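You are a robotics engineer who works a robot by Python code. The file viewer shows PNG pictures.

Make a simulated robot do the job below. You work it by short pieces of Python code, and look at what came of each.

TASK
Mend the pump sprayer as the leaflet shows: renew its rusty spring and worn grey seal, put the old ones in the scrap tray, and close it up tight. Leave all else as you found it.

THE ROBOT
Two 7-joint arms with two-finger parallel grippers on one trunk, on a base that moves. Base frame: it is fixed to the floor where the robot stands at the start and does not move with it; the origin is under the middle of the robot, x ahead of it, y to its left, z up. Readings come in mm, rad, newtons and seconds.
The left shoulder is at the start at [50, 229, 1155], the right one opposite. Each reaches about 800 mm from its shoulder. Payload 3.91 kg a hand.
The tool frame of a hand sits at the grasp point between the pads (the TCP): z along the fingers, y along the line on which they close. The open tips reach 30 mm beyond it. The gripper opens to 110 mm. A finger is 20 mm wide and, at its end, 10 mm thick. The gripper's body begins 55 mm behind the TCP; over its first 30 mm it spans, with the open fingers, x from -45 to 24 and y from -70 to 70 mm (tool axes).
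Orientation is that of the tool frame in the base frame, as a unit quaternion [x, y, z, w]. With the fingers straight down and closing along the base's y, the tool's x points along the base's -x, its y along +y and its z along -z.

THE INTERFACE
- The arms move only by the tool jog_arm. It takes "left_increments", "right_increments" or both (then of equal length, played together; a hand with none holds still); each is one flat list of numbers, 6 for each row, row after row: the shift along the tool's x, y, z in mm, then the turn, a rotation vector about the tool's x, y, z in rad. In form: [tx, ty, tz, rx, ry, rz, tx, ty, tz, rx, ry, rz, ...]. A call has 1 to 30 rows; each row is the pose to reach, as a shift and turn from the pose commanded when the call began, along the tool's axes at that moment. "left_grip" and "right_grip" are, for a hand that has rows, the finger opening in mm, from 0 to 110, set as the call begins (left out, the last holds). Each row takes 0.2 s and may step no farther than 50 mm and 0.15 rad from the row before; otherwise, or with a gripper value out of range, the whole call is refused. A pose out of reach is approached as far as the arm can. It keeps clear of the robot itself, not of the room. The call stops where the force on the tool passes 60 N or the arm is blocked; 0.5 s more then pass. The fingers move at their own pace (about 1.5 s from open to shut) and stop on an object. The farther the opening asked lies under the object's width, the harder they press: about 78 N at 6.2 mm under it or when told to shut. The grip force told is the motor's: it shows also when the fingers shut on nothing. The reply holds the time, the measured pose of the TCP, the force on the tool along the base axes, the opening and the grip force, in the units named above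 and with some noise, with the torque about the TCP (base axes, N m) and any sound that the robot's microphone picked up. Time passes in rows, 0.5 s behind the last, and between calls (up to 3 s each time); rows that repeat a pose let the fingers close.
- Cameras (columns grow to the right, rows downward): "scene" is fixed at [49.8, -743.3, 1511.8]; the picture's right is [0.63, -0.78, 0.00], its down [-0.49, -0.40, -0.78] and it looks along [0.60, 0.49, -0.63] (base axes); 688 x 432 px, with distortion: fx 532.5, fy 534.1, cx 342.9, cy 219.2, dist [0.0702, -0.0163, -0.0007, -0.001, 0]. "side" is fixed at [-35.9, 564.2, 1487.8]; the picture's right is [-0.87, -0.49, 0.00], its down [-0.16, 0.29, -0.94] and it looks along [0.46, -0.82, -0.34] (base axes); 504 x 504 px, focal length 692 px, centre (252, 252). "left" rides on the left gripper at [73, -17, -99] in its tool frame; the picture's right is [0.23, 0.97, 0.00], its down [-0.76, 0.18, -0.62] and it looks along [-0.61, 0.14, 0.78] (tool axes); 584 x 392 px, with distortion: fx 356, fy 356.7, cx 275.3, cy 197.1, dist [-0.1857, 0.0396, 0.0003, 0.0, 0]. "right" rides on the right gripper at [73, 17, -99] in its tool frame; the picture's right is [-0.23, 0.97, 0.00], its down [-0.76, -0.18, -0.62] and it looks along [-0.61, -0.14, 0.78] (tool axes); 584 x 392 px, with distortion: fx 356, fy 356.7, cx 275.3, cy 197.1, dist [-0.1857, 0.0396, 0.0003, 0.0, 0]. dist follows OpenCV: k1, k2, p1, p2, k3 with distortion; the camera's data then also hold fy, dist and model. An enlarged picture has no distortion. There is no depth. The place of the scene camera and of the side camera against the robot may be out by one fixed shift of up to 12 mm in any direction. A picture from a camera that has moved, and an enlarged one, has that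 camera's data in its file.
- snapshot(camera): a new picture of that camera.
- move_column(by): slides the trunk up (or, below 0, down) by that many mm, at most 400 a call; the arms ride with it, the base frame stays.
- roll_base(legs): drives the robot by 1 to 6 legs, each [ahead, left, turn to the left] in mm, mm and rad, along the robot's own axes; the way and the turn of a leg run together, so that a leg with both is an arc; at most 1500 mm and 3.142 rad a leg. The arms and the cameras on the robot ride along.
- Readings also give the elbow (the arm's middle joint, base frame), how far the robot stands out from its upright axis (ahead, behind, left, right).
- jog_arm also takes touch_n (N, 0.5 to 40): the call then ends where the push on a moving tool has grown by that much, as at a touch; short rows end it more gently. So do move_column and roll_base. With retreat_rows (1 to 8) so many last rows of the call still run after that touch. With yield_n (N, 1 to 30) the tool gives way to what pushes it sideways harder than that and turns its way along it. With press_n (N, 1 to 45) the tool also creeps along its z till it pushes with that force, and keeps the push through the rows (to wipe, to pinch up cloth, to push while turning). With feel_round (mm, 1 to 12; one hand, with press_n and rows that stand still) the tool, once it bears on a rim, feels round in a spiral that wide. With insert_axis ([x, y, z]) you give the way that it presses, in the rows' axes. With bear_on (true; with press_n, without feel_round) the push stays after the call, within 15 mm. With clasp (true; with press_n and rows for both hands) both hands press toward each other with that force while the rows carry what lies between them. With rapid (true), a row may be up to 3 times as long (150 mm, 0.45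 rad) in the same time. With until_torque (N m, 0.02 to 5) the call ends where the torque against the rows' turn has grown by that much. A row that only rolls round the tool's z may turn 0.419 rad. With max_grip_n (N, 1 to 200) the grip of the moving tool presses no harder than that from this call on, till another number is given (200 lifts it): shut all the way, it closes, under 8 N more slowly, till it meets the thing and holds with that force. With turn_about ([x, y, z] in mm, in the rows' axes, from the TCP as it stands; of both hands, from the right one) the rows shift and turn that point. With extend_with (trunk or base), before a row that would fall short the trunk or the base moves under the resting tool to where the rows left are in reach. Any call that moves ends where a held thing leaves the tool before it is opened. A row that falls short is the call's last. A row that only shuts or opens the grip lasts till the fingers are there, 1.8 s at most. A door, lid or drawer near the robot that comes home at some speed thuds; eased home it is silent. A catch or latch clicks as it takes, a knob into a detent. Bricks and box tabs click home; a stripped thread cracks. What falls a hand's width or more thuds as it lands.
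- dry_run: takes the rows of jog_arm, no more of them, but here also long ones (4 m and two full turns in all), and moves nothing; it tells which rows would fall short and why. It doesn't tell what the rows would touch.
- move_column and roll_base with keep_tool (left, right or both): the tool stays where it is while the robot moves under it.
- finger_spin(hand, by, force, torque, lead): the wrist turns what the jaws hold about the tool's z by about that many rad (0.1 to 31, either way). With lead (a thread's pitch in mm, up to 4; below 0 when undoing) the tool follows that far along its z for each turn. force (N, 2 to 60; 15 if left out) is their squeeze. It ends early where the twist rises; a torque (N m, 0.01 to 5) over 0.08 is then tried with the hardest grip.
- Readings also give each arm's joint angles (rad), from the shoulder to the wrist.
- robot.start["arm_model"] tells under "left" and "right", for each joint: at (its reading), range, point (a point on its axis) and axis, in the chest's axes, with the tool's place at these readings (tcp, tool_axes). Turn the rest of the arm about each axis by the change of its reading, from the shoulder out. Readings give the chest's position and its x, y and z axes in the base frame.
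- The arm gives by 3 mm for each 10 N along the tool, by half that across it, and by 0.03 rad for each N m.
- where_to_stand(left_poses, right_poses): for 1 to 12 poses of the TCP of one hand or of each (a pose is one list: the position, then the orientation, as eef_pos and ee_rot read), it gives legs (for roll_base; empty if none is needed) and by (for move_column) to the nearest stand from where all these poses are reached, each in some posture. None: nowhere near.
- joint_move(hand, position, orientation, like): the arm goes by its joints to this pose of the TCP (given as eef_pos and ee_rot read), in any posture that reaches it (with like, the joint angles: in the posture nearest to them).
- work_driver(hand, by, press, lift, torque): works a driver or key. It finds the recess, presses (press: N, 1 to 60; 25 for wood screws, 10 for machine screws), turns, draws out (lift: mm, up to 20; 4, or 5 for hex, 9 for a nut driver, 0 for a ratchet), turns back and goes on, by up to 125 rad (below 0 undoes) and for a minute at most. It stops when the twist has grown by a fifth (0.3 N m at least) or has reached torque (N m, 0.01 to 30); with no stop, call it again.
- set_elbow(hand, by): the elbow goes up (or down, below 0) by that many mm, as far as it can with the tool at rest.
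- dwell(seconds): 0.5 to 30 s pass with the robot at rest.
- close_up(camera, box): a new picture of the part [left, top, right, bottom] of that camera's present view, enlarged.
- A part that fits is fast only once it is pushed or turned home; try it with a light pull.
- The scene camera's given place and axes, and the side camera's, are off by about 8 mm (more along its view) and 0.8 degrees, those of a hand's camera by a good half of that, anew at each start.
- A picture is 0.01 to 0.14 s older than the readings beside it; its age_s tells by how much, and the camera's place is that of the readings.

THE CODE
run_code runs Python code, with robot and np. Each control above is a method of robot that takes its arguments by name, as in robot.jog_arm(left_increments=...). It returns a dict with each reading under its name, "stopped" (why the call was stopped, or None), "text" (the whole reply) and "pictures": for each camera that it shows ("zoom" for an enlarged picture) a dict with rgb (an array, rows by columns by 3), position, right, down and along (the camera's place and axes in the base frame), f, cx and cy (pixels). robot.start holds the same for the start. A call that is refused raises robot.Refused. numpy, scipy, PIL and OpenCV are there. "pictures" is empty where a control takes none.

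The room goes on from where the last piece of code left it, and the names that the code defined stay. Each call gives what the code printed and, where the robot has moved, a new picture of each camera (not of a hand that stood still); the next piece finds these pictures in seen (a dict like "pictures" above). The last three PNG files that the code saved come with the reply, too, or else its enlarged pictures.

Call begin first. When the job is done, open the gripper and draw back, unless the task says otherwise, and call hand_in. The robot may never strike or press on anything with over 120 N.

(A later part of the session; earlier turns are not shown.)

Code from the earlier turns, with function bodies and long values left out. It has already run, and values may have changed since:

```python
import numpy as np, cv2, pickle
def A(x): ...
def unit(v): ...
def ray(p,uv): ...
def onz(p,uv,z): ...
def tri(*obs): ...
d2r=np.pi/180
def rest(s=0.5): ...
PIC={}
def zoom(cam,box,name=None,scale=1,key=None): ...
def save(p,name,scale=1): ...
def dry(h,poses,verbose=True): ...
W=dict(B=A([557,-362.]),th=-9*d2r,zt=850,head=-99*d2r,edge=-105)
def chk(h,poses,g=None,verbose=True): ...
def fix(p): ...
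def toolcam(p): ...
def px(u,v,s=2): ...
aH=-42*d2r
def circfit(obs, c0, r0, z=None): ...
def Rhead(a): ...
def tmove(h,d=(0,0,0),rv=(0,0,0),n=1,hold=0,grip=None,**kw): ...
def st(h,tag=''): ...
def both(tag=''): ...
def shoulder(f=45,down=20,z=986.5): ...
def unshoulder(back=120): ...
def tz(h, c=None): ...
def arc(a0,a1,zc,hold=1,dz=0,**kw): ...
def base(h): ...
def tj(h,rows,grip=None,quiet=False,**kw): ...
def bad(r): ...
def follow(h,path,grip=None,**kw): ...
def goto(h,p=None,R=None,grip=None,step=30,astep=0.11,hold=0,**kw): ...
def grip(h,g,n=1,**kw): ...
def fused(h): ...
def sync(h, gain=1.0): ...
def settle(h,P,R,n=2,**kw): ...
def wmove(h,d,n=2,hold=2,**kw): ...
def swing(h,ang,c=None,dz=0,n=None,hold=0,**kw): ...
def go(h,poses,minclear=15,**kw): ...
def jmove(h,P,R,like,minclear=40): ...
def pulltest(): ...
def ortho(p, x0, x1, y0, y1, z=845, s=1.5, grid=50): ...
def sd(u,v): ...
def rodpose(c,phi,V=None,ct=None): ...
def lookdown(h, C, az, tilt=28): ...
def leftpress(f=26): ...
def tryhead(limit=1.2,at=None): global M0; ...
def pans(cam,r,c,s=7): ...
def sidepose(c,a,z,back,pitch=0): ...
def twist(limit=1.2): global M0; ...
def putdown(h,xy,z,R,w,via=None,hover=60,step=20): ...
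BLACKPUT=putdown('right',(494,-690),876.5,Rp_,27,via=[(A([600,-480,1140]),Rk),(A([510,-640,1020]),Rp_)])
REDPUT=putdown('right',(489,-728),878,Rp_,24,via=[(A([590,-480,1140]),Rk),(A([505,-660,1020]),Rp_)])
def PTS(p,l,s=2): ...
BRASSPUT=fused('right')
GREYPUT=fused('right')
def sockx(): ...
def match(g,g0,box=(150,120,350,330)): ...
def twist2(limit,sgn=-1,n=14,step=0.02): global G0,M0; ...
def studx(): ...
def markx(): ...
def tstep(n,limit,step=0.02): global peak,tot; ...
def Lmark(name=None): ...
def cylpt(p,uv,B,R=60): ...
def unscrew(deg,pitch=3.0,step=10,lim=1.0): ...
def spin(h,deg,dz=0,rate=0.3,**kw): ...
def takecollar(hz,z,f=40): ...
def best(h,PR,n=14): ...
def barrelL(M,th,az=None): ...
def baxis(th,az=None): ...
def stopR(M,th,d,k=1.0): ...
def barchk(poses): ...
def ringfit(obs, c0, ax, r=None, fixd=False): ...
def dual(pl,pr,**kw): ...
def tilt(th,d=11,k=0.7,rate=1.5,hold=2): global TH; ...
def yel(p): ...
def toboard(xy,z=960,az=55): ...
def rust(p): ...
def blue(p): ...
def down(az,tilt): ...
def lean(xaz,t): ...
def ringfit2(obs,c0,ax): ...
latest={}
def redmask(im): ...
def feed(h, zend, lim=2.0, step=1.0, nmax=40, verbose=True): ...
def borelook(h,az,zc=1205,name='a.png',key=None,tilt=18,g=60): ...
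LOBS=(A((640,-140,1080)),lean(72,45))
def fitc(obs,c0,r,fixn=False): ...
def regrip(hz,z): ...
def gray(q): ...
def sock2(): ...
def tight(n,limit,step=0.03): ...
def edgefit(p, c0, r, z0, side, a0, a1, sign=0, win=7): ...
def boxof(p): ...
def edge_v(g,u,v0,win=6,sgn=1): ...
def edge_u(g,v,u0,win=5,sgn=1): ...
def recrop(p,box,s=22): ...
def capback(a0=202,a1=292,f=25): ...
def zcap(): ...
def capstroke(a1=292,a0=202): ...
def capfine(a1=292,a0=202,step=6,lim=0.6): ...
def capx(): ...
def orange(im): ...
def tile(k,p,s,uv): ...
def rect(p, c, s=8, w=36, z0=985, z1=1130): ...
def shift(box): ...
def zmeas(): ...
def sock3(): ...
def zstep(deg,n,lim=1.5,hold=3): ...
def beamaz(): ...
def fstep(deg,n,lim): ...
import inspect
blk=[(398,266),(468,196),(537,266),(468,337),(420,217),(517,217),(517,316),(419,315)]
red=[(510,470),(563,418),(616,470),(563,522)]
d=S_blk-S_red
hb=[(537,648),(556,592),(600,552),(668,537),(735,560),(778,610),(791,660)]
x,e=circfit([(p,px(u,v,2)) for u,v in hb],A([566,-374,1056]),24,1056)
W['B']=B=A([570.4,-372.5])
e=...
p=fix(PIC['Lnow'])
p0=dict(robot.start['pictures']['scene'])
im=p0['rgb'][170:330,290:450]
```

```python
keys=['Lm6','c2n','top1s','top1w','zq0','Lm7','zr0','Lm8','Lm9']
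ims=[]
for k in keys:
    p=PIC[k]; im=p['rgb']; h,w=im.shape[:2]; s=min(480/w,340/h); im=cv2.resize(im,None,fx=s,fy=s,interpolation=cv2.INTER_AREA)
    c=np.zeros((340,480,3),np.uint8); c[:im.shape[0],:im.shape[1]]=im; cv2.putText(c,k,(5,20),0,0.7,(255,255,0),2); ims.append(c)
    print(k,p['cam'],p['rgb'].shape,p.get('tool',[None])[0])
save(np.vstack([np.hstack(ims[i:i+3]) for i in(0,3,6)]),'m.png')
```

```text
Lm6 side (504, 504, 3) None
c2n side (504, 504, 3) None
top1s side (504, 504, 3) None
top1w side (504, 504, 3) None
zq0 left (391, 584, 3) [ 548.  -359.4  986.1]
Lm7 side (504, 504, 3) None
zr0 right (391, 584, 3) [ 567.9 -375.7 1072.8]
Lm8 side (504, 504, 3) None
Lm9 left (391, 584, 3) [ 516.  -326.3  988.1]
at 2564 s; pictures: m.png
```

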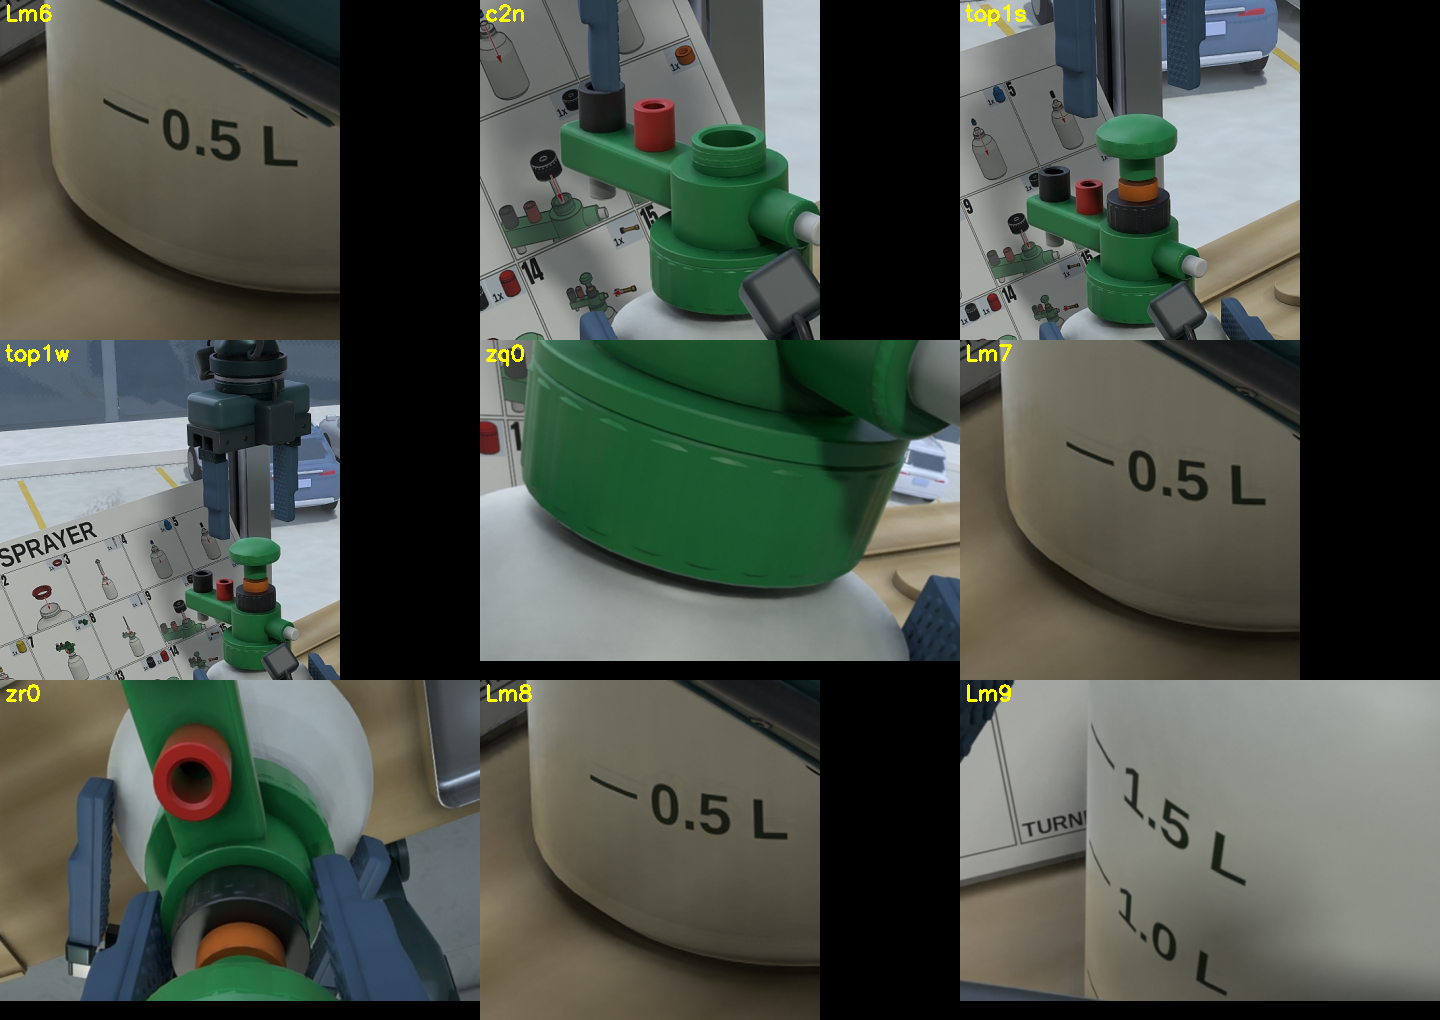

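```python
save(np.hstack([PIC['c2n']['rgb'],PIC['Lm6']['rgb']]),'a.png',1.5)
z=zoom('side',(160,230,245,315),None,1,'now_s')
save(np.hstack([PIC['top1s']['rgb'],z['rgb']]),'b.png',1.5)
save(PIC['zr0'],'c.png',2)
```

```text
at 2564 s; pictures: a.png, b.png, c.png
```

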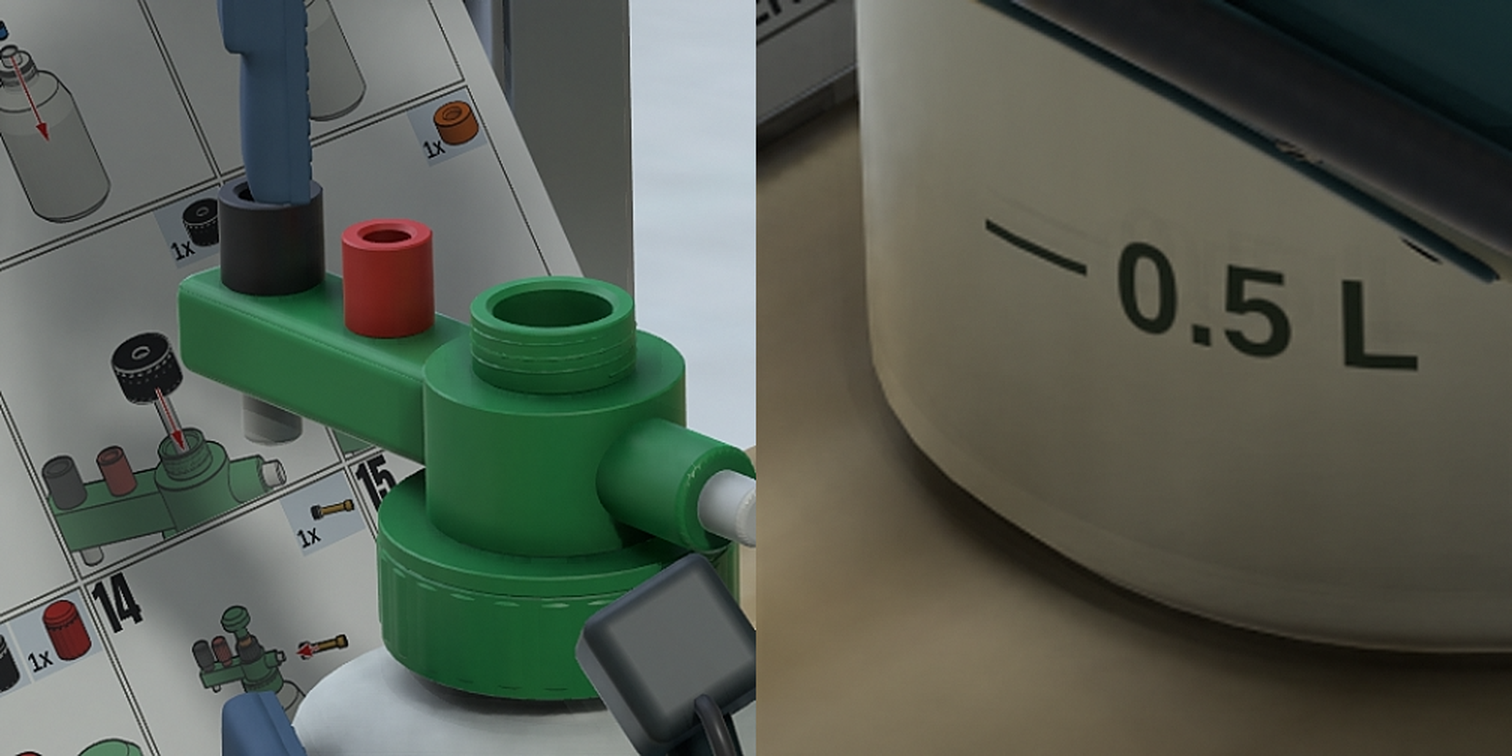

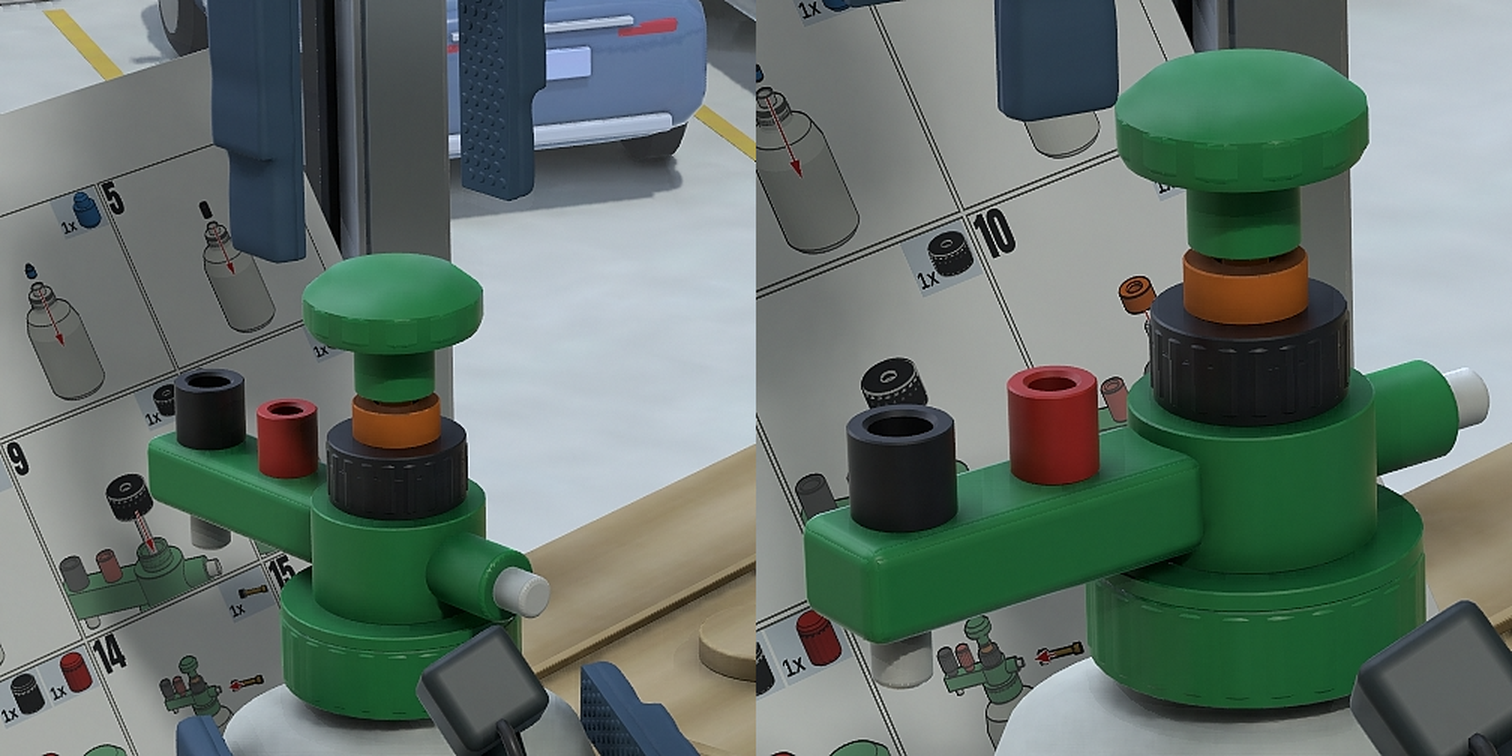

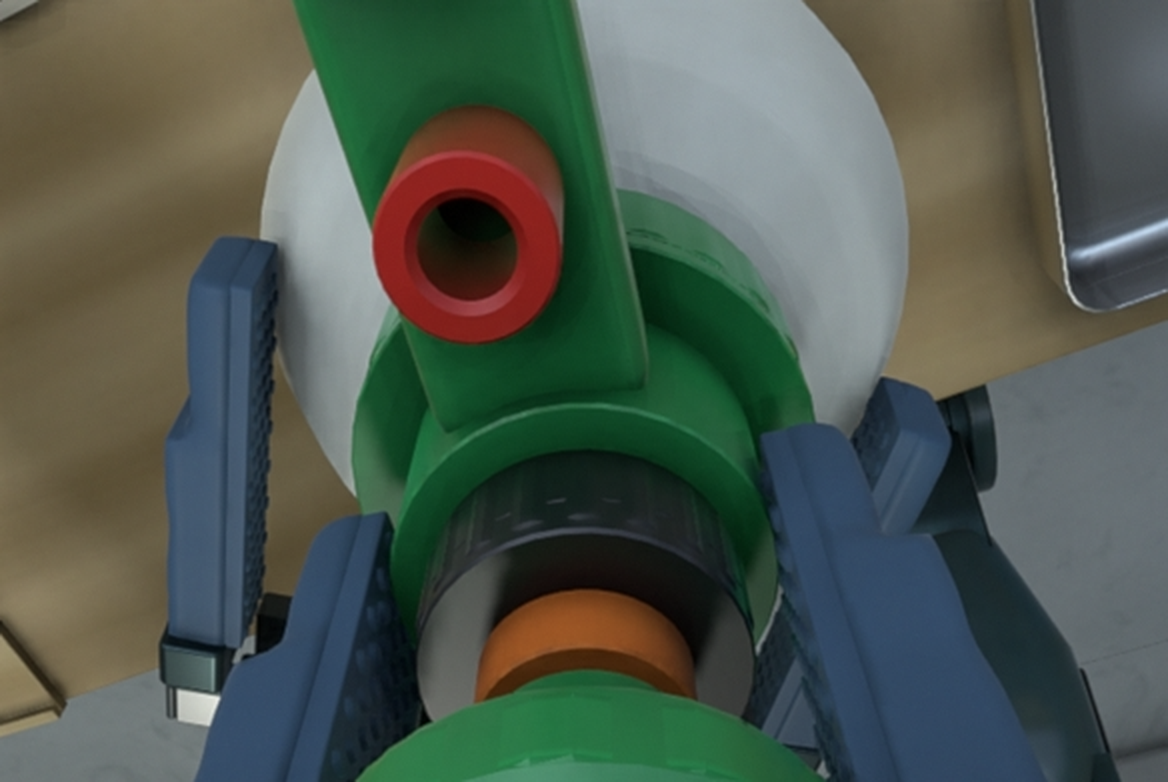

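```python
def sidebeam(p,uv_axis,z_axis,uv_blk,Bg):
    p=fix(p); o,d=ray(p,px(*uv_axis,1.5)); n=unit(A([-d[1],d[0]])); Bx=Bg-n*((Bg-o[:2])@n)
    Xa=onz(p,px(*uv_axis,1.5),z_axis); Xb=onz(p,px(*uv_blk,1.5),1071)
    o2,d2=ray(p,px(*uv_blk,1.5)); u=unit(d2[:2]); t=(Bx-o2[:2])@u; h=np.linalg.norm(o2[:2]+u*t-Bx); s=np.sqrt(80.5**2-h*h)
    c=[o2[:2]+u*(t+k*s)-Bx for k in(-1,1)]
    return Bx,[np.degrees(np.arctan2(v[1],v[0])).round(1) for v in c],Xa,Xb
r1=sidebeam(PIC['c2n'],(553,305),1068,(271,192),A([568.5,-376])); print(r1)
print(sidebeam(PIC['top1s'],(397,435),1077,(209,381),A([568.5,-376])))
print(sidebeam(PIC['now_s'],(494,308),1077,(146,425),A([571.5,-372.5])))
p=fix(PIC['Lm6']); print('L',cylpt(p,px(588,366,1.5),r1[0]), cylpt(p,px(330,272,1.5),r1[0]))
o,d=ray(p,px(110,200,1.5)); n=unit(A([-d[1],d[0]])); print('silh dist',(r1[0]-o[:2])@n)
for k in('Lm7','Lm8'): print(k,np.abs(PIC[k]['rgb'].astype(int)-PIC['Lm6']['rgb']).mean())
p=fix(PIC['zr0']); X=onz(p,px(467,247,2),1071); x,e=circfit([(p,px(u,v,2)) for u,v in[(393,550),(430,475),(500,422),(575,403),(650,415),(720,460),(760,520)]],A([568,-375,1056]),24,1056); print(X,x,e,np.degrees(np.arctan2(X[1]-x[1],X[0]-x[0])))
```

```text
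(array([ 566.75, -377.13]), [np.float64(86.7), np.float64(-16.0)], array([ 566.41, -376.6 , 1068.  ]), array([ 641.35, -395.49, 1071.  ]))
(array([ 567.38, -376.72]), [np.float64(86.7), np.float64(-15.9)], array([ 562.58, -369.26, 1077.  ]), array([ 641.72, -394.4 , 1071.  ]))
(array([ 570.23, -373.32]), [np.float64(69.5), np.float64(3.5)], array([ 564.66, -364.76, 1077.  ]), array([ 596.32, -295.04, 1071.  ]))
L (np.float64(109.37893096593622), np.float64(873.6408082336923)) (np.float64(84.03564788946649), np.float64(877.6336968014399))
silh dist -59.89002165174834
Lm7 9.656135833963216
Lm8 12.195113693625599
[ 612.83 -388.81 1071.  ] [ 568.77 -375.73   22.94] [ 0.23 -0.34 -0.12  0.27  0.16 -0.17 -0.02] -16.53643733359067
at 2564 s; pictures: none, as the robot has not moved
```

```python
W['B']=B=A([571.2,-372.8]); print(np.degrees(aH))
sync('left')
shoulder(f=30,down=14)
both()
z=zoom('right',(140,0,420,188),'z.png',2,'top3z')
```

```text
-42.0
 l p [ 554.7 -358.5  984.6] az 135.2 F [ 0.7  1.4 14.1] T [-0.21 -0.06  0.01] gap 105.3 gf 30.0 q7 -1.204
 r p [ 598.  -322.7 1164.2] az 58.1 F [-0.3  0.9  0.8] T [ 0.01  0.02 -0.04] gap 67.9 gf 0.1 q7 -0.134
      left F [ 0.7  1.4 14.1] T [-0.21 -0.06  0.01] 105.3 30.0 [ 554.7 -358.5  984.6]
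at 2575 s; pictures: scene, left, side, z.png
```

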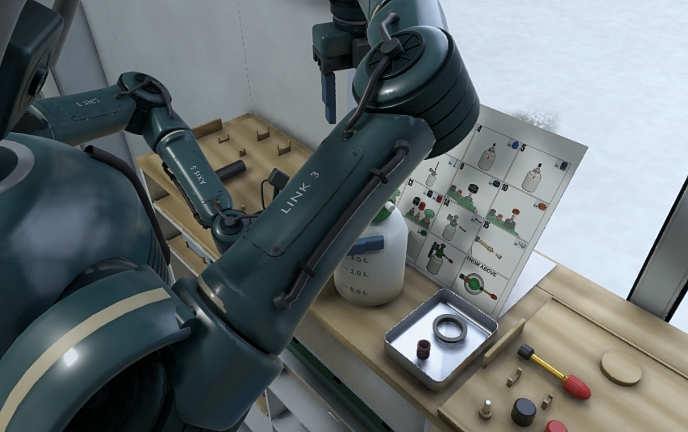

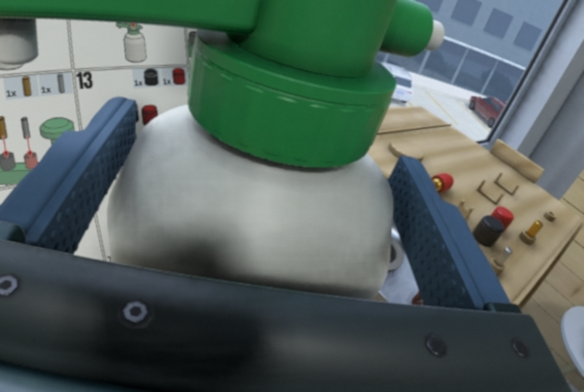

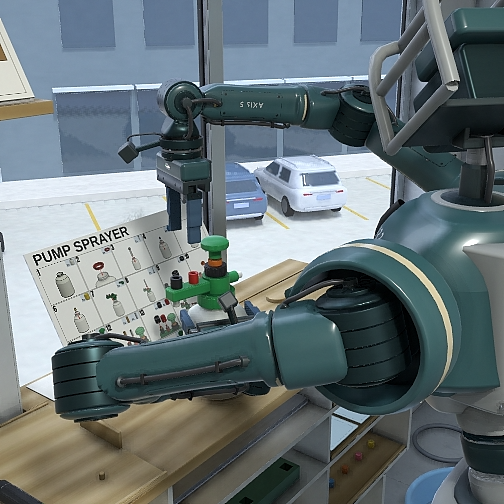

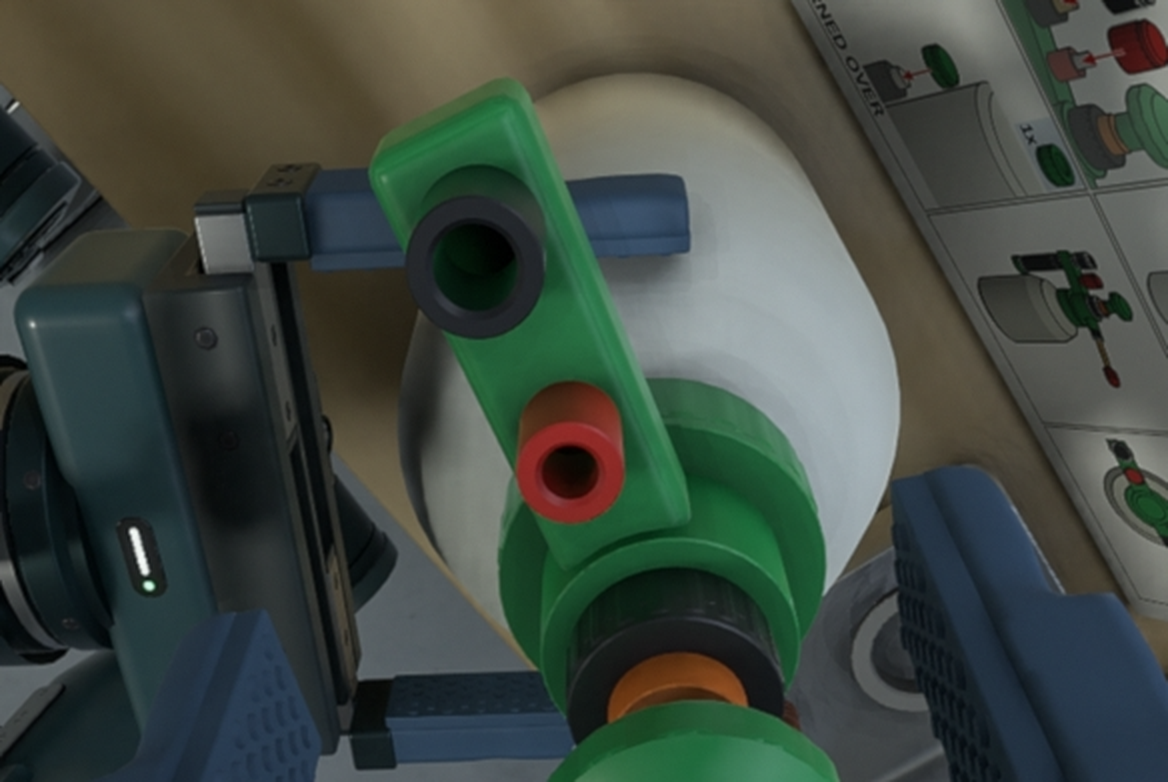

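```python
p=fix(PIC['top3z'])
S_blk=onz(p,px(476,266,2),1071)[:2]; S_red=onz(p,px(570,472,2),1071)[:2]; d=S_blk-S_red
BEAM=np.arctan2(d[1],d[0]); print(S_blk,S_red,np.degrees(BEAM),np.linalg.norm(d),S_red-unit(d)*47)
print(BRASSPUT,GREYPUT,BLACKPUT,REDPUT)
path=[(A([585,-345,1185]),Rhead(45*d2r)),(A([540,-480,1185]),Rhead(15*d2r)),(A([500,-680,1080]),Rhead(-6*d2r)),(A([453.1,-755.1,960]),Rhead(-6*d2r))]
chk('right',path,30); print(dry('right',path))
```

```text
[ 601.09 -297.99] [ 588.73 -329.44] 68.54189380302881 33.793822953598585 [ 571.54 -373.18]
(array([ 453.11, -755.12,  897.5 ]), array([[ 0.99, -0.1 , -0.  ],
       [-0.1 , -0.99, -0.  ],
       [-0.  ,  0.  , -1.  ]])) (array([ 468.49, -645.18,  896.11]), array([[ 0.99, -0.1 ,  0.  ],
       [-0.1 , -0.99, -0.  ],
       [ 0.  ,  0.  , -1.  ]])) (array([ 494.1 , -688.84,  878.98]), array([[ 0.99, -0.14,  0.  ],
       [-0.14, -0.99,  0.  ],
       [ 0.  , -0.  , -1.  ]])) (array([ 490.7 , -729.24,  880.37]), array([[ 0.99, -0.13, -0.  ],
       [-0.13, -0.99, -0.  ],
       [-0.  ,  0.  , -1.  ]]))
  chk [ 585. -345. 1185.] clear 24 fing/knob ikerr 0 [ 2.13  0.11 -1.78  1.15 -1.01  1.68  0.08]
  chk [ 540. -480. 1185.] clear 32 fing/knob ikerr 0 [ 2.25  0.53 -1.89  1.53 -1.    1.65  0.52]
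  chk [ 500. -680. 1080.] clear 81 fing/knob ikerr 0 [ 2.23  1.06 -2.12  1.72 -1.26  1.57  0.53]
  chk [ 453. -755.  960.] clear 82 fing/table ikerr 0 [ 2.1   1.31 -2.25  1.78 -1.48  1.38  0.37]
dry: every row is in reach
True
at 2575 s; pictures: scene, side
```

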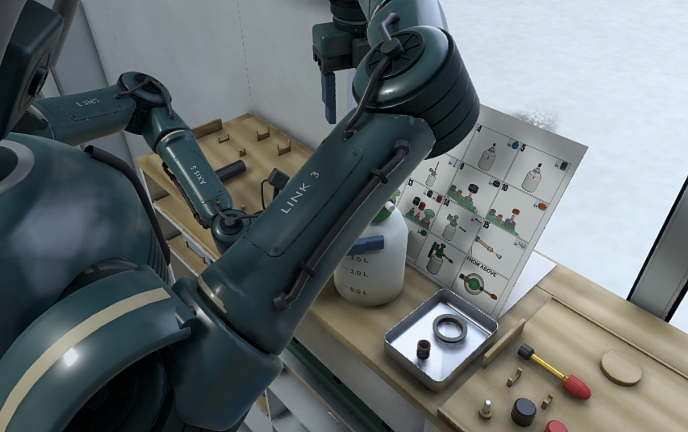

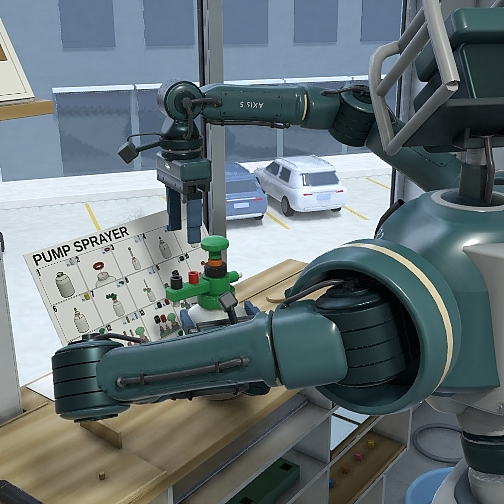

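```python
go('right',path,grip=30)
settle('right',A([453.1,-755.1,925]),Rhead(-6*d2r)); both()
z=zoom('right',(180,30,380,164),'z.png',2,'bp1')
```

```text
r p [ 452.9 -754.   923.9] az -6.1 F [0.2 0.6 0.1] T [0.   0.03 0.  ] gap 31.0 gf 0.1 q7 0.382
      left F [ 0.4  0.4 14. ] T [-0.28 -0.06 -0.01] 105.3 29.6 [ 554.8 -358.8  984.6]
at 2586 s; pictures: scene, right, side, z.png
```

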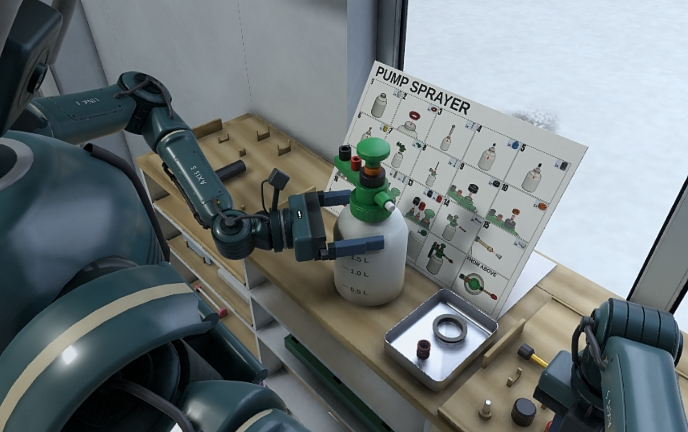

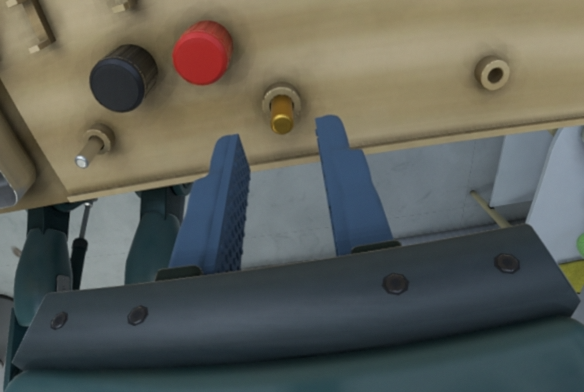

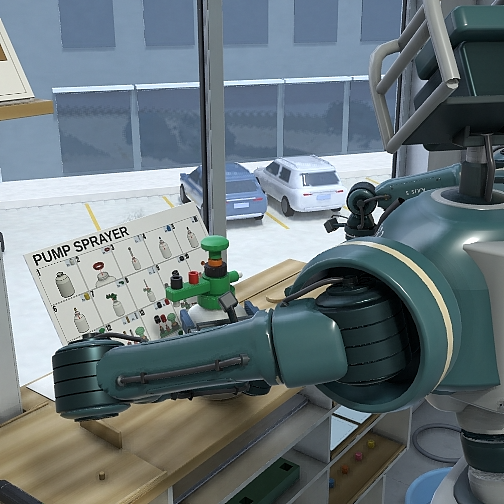

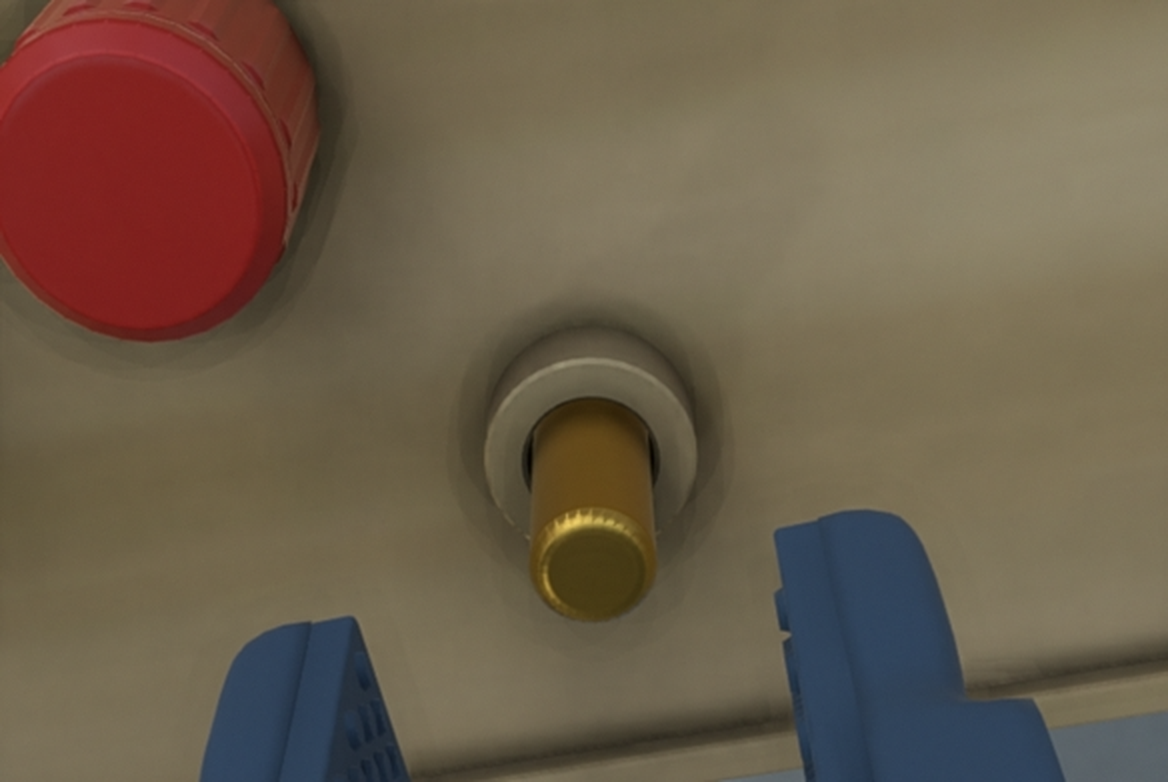

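```python
p=PIC['bp1']; X=onz(fix(p),px(594,574,2),877); print(X, onz(toolcam(p),px(594,574,2),925-877))
ring=onz(fix(p),px(591,455,2),857); print(ring)
R=Rhead(-6*d2r)
tgt=A([X[0],X[1],897.0])
settle('right',tgt+A([0,0,18]),R,n=1,grip=22)
r=goto('right',tgt,R,step=4,touch_n=2.5); rest(); st('right')
z=zoom('right',(180,30,380,164),'z.png',2,'bp2')
```

```text
[ 452.29 -754.83  877.  ] [-1.1   0.57 48.  ]
[ 454.16 -755.32  857.  ]
 r p [ 451.8 -755.1  897. ] az -6.1 F [ 1.2  0.  -0.3] T [-0.01 -0.01  0.02] gap 21.8 gf 0.0 q7 0.38
at 2590 s; pictures: scene, right, side, z.png
```

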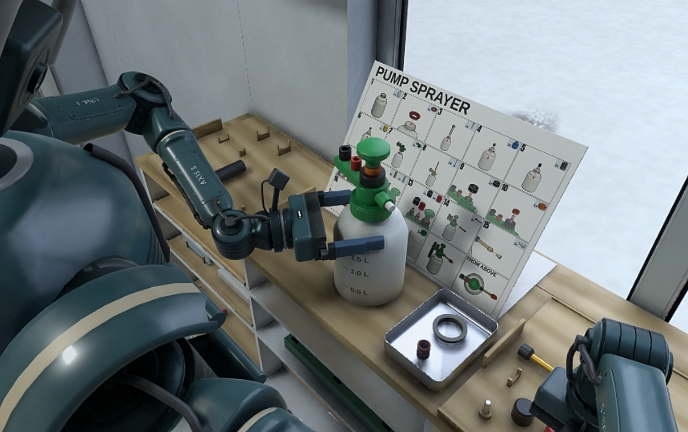

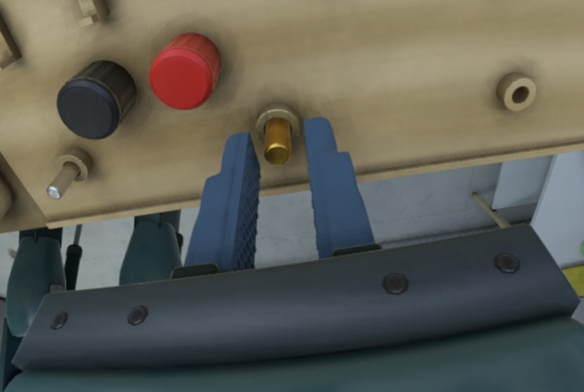

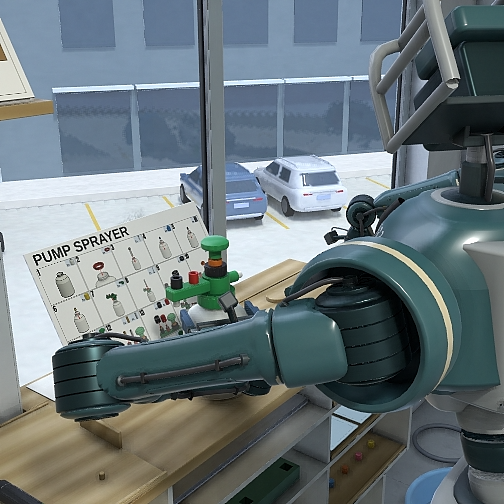

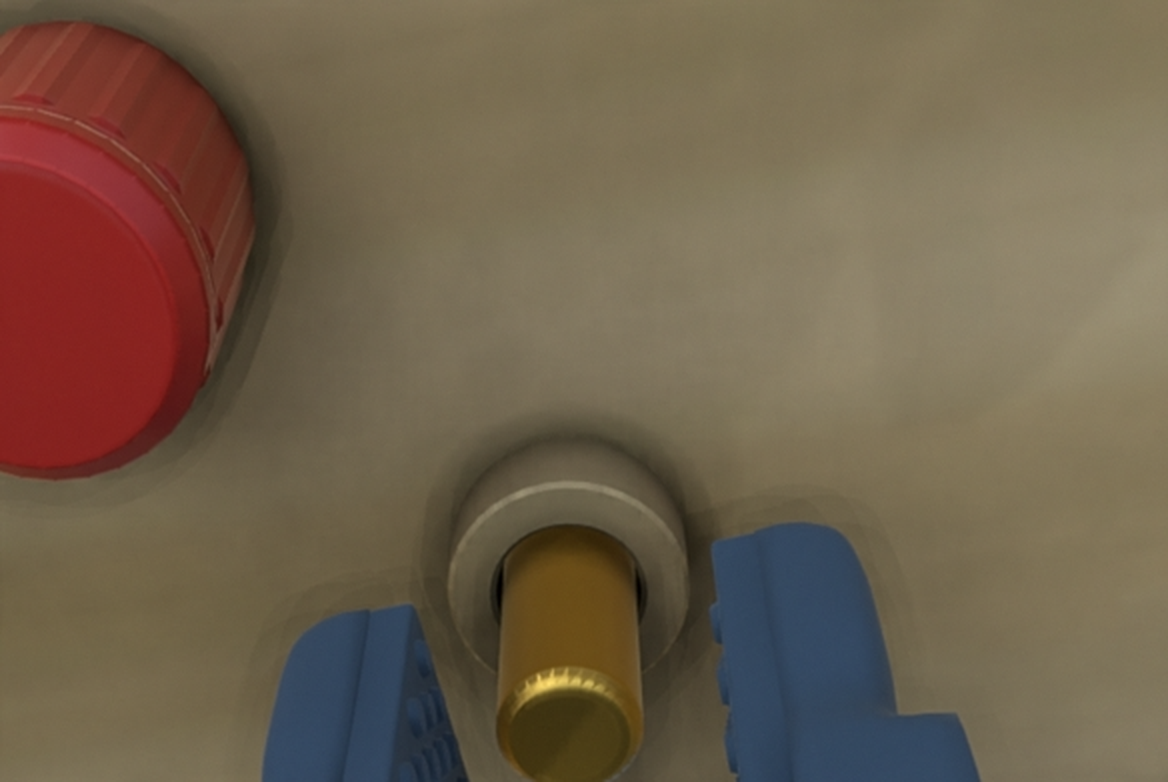

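```python
p=PIC['bp2']; print(tri((fix(PIC['bp1']),px(594,574,2)),(fix(p),px(570,738,2))), tri((fix(PIC['bp1']),px(591,455,2)),(fix(p),px(568,592,2))))
Xt=onz(toolcam(p),px(570,738,2),20); print(Xt, onz(toolcam(p),px(568,592,2),39))
tmove('right',(np.clip(Xt[0],-1.5,1.5),np.clip(Xt[1],-1.5,1.5),0),n=1,hold=2)
grip('right',0,n=7,max_grip_n=6); st('right'); grip('right',1,n=3,max_grip_n=12); st('right')
for i in range(4):
    wmove('right',(0,0,4),n=1,hold=1); st('right')
wmove('right',(0,0,30),n=4,hold=1); st('right')
z=zoom('right',(200,60,360,180),'z.png',2,'bp3')
```

```text
(array([ 452.55, -754.74,  877.38]), [0.2, 0.2]) (array([ 457.01, -756.06,  863.47]), [0.1, 0.1])
[ 0.39 -1.22 20.  ] [ 2.41 -0.94 39.  ]
 r p [ 452.5 -754.4  897.1] az -6.1 F [-0.1 -0.1  0.2] T [-0.03 -0.01 -0.03] gap 10.1 gf 9.0 q7 0.386
 r p [ 452.6 -754.4  897.1] az -6.1 F [0.4 0.2 0.3] T [0.01 0.   0.02] gap 10.1 gf 9.2 q7 0.386
 r p [ 451.5 -753.8  900.9] az -6.1 F [ 0.8 -0.1 -0.5] T [0.02 0.01 0.02] gap 10.1 gf 8.9 q7 0.384
 r p [ 452.2 -753.   905.7] az -6.1 F [0.5 0.4 0. ] T [-0.04  0.02  0.01] gap 10.1 gf 8.8 q7 0.384
 r p [ 452.2 -752.9  908.9] az -6.1 F [ 0.8 -0.1 -0.4] T [ 0.    0.02 -0.01] gap 10.1 gf 9.1 q7 0.386
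 r p [ 450.5 -753.7  913.5] az -6.1 F [-0.1  0.2 -1. ] T [0.02 0.02 0.  ] gap 10.1 gf 9.6 q7 0.384
 r p [ 451.5 -754.3  943.3] az -6.1 F [-0.8 -0.1 -0.5] T [-0.01  0.01 -0.01] gap 10.1 gf 9.4 q7 0.38
at 2597 s; pictures: scene, right, side, z.png
```

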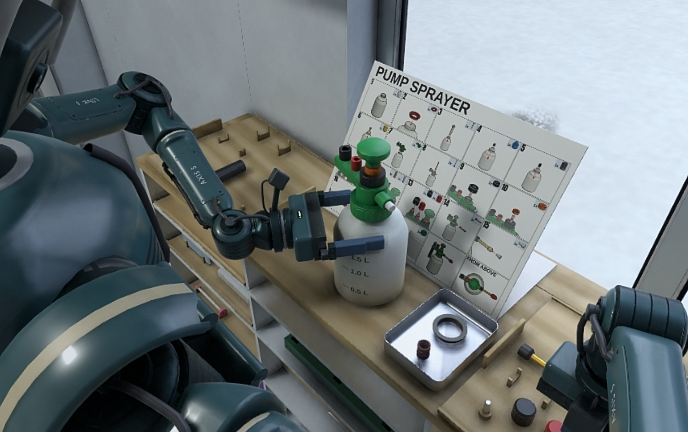

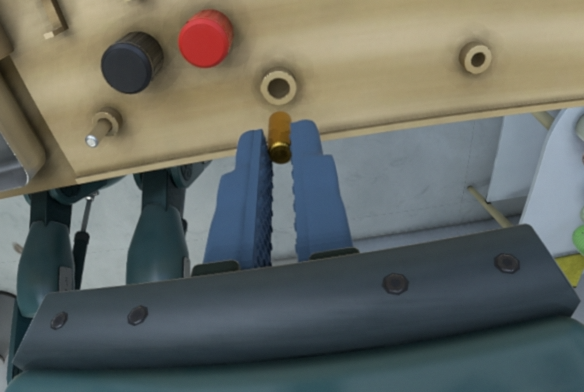

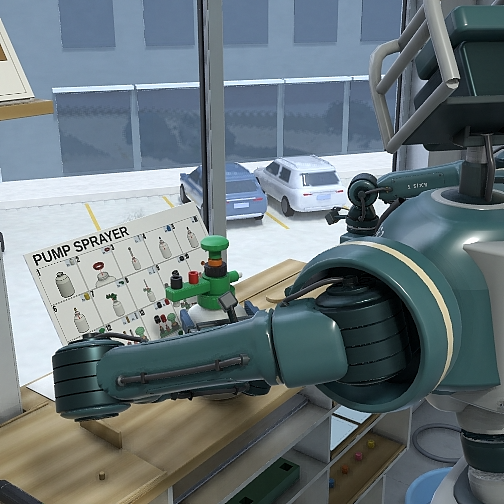

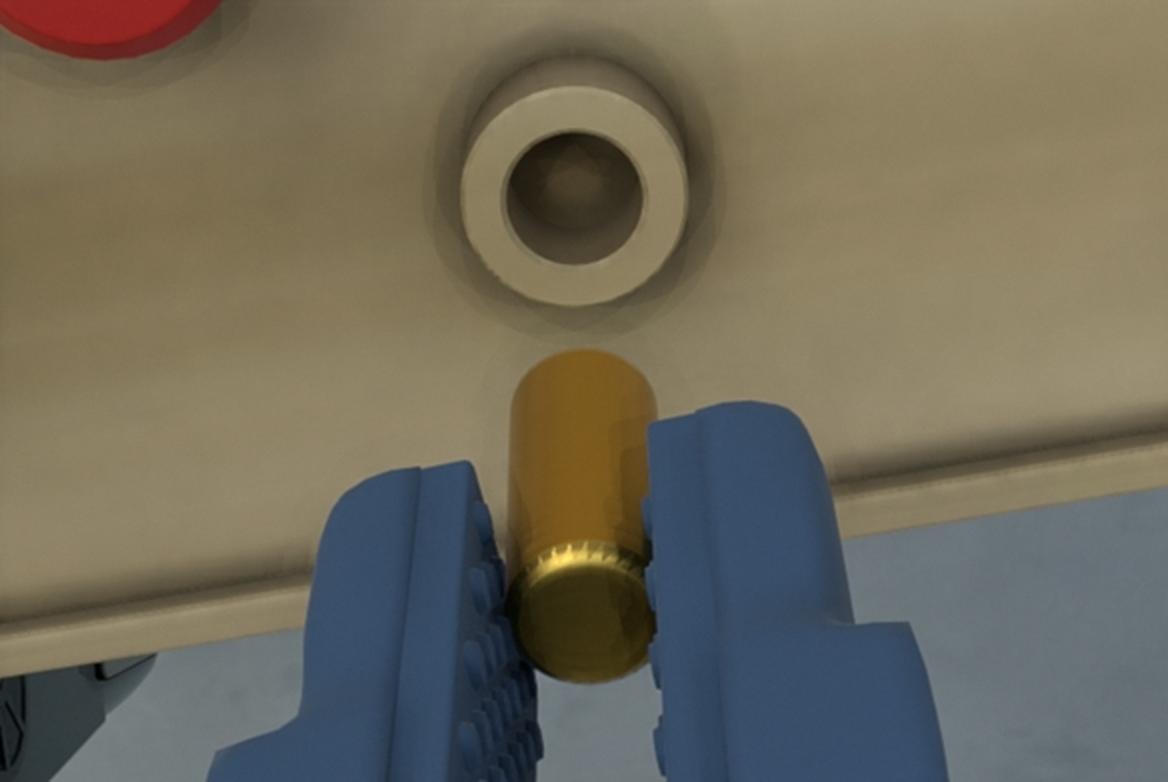

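```python
grip('right',0,n=3,max_grip_n=20); st('right')
p=toolcam(PIC['bp3'])
print('top',onz(p,px(586,622,2),20))
x,e=circfit([(p,px(u,v,2)) for u,v in[(511,412),(520,382),(548,357),(584,349),(620,357),(648,382),(657,412)]],A([0,0,48]),5,48); print(x,e)
RB=Rhead(BEAM)
back=[(A([500,-680,1080]),Rhead(-6*d2r)),(A([540,-480,1195]),Rhead(20*d2r)),(A([590,-340,1195]),Rhead(55*d2r)),(A([*S_blk,1185]),RB),(A([*S_blk,1135]),RB)]
chk('right',back); go('right',back,minclear=8)
settle('right',A([*S_blk,1127]),RB); both()
z=zoom('right',(200,60,360,180),'z.png',2,'bp4')
zs=zoom('side',(160,235,220,295),'zs.png',2,'bp4s')
zc=zoom('scene',(320,115,380,175),'zc.png',2,'bp4c')
```

```text
r p [ 451.7 -754.1  943.4] az -6.1 F [ 0.3 -0.2 -0.6] T [ 0.04 -0.01 -0.04] gap 9.7 gf 39.5 q7 0.38
top [ 0.82  0.01 20.  ]
[1.19 0.08 5.48] [-0.02  0.03  0.02 -0.04 -0.    0.02 -0.01]
  chk [ 500. -680. 1080.] clear 81 fing/table ikerr 0 [ 2.08  1.09 -1.92  1.72 -1.33  1.64  0.55]
  chk [ 540. -480. 1195.] clear 81 fing/knob ikerr 0 [ 2.15  0.54 -1.73  1.51 -1.08  1.75  0.47]
  chk [ 590. -340. 1195.] clear 42 fing/knob ikerr 0 [ 2.06  0.08 -1.64  1.08 -1.12  1.77 -0.08]
  chk [ 601. -298. 1185.] clear 43 fing/knob ikerr 0 [ 2.02 -0.06 -1.62  0.93 -1.16  1.78 -0.32]
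  chk [ 601. -298. 1135.] clear 47 fing/knob ikerr 0 [ 1.95 -0.02 -1.66  1.06 -1.19  1.68 -0.27]
 r p [ 601.9 -296.9 1127.6] az 68.8 F [ 0.3  0.2 -0.3] T [-0.02  0.   -0.01] gap 9.7 gf 39.7 q7 -0.264
      left F [-1.6 -1.1 13.7] T [-0.28 -0.1   0.01] 105.3 29.3 [ 553.9 -358.   984. ]
at 2609 s; pictures: scene, right, side, z.png, zs.png, zc.png
```

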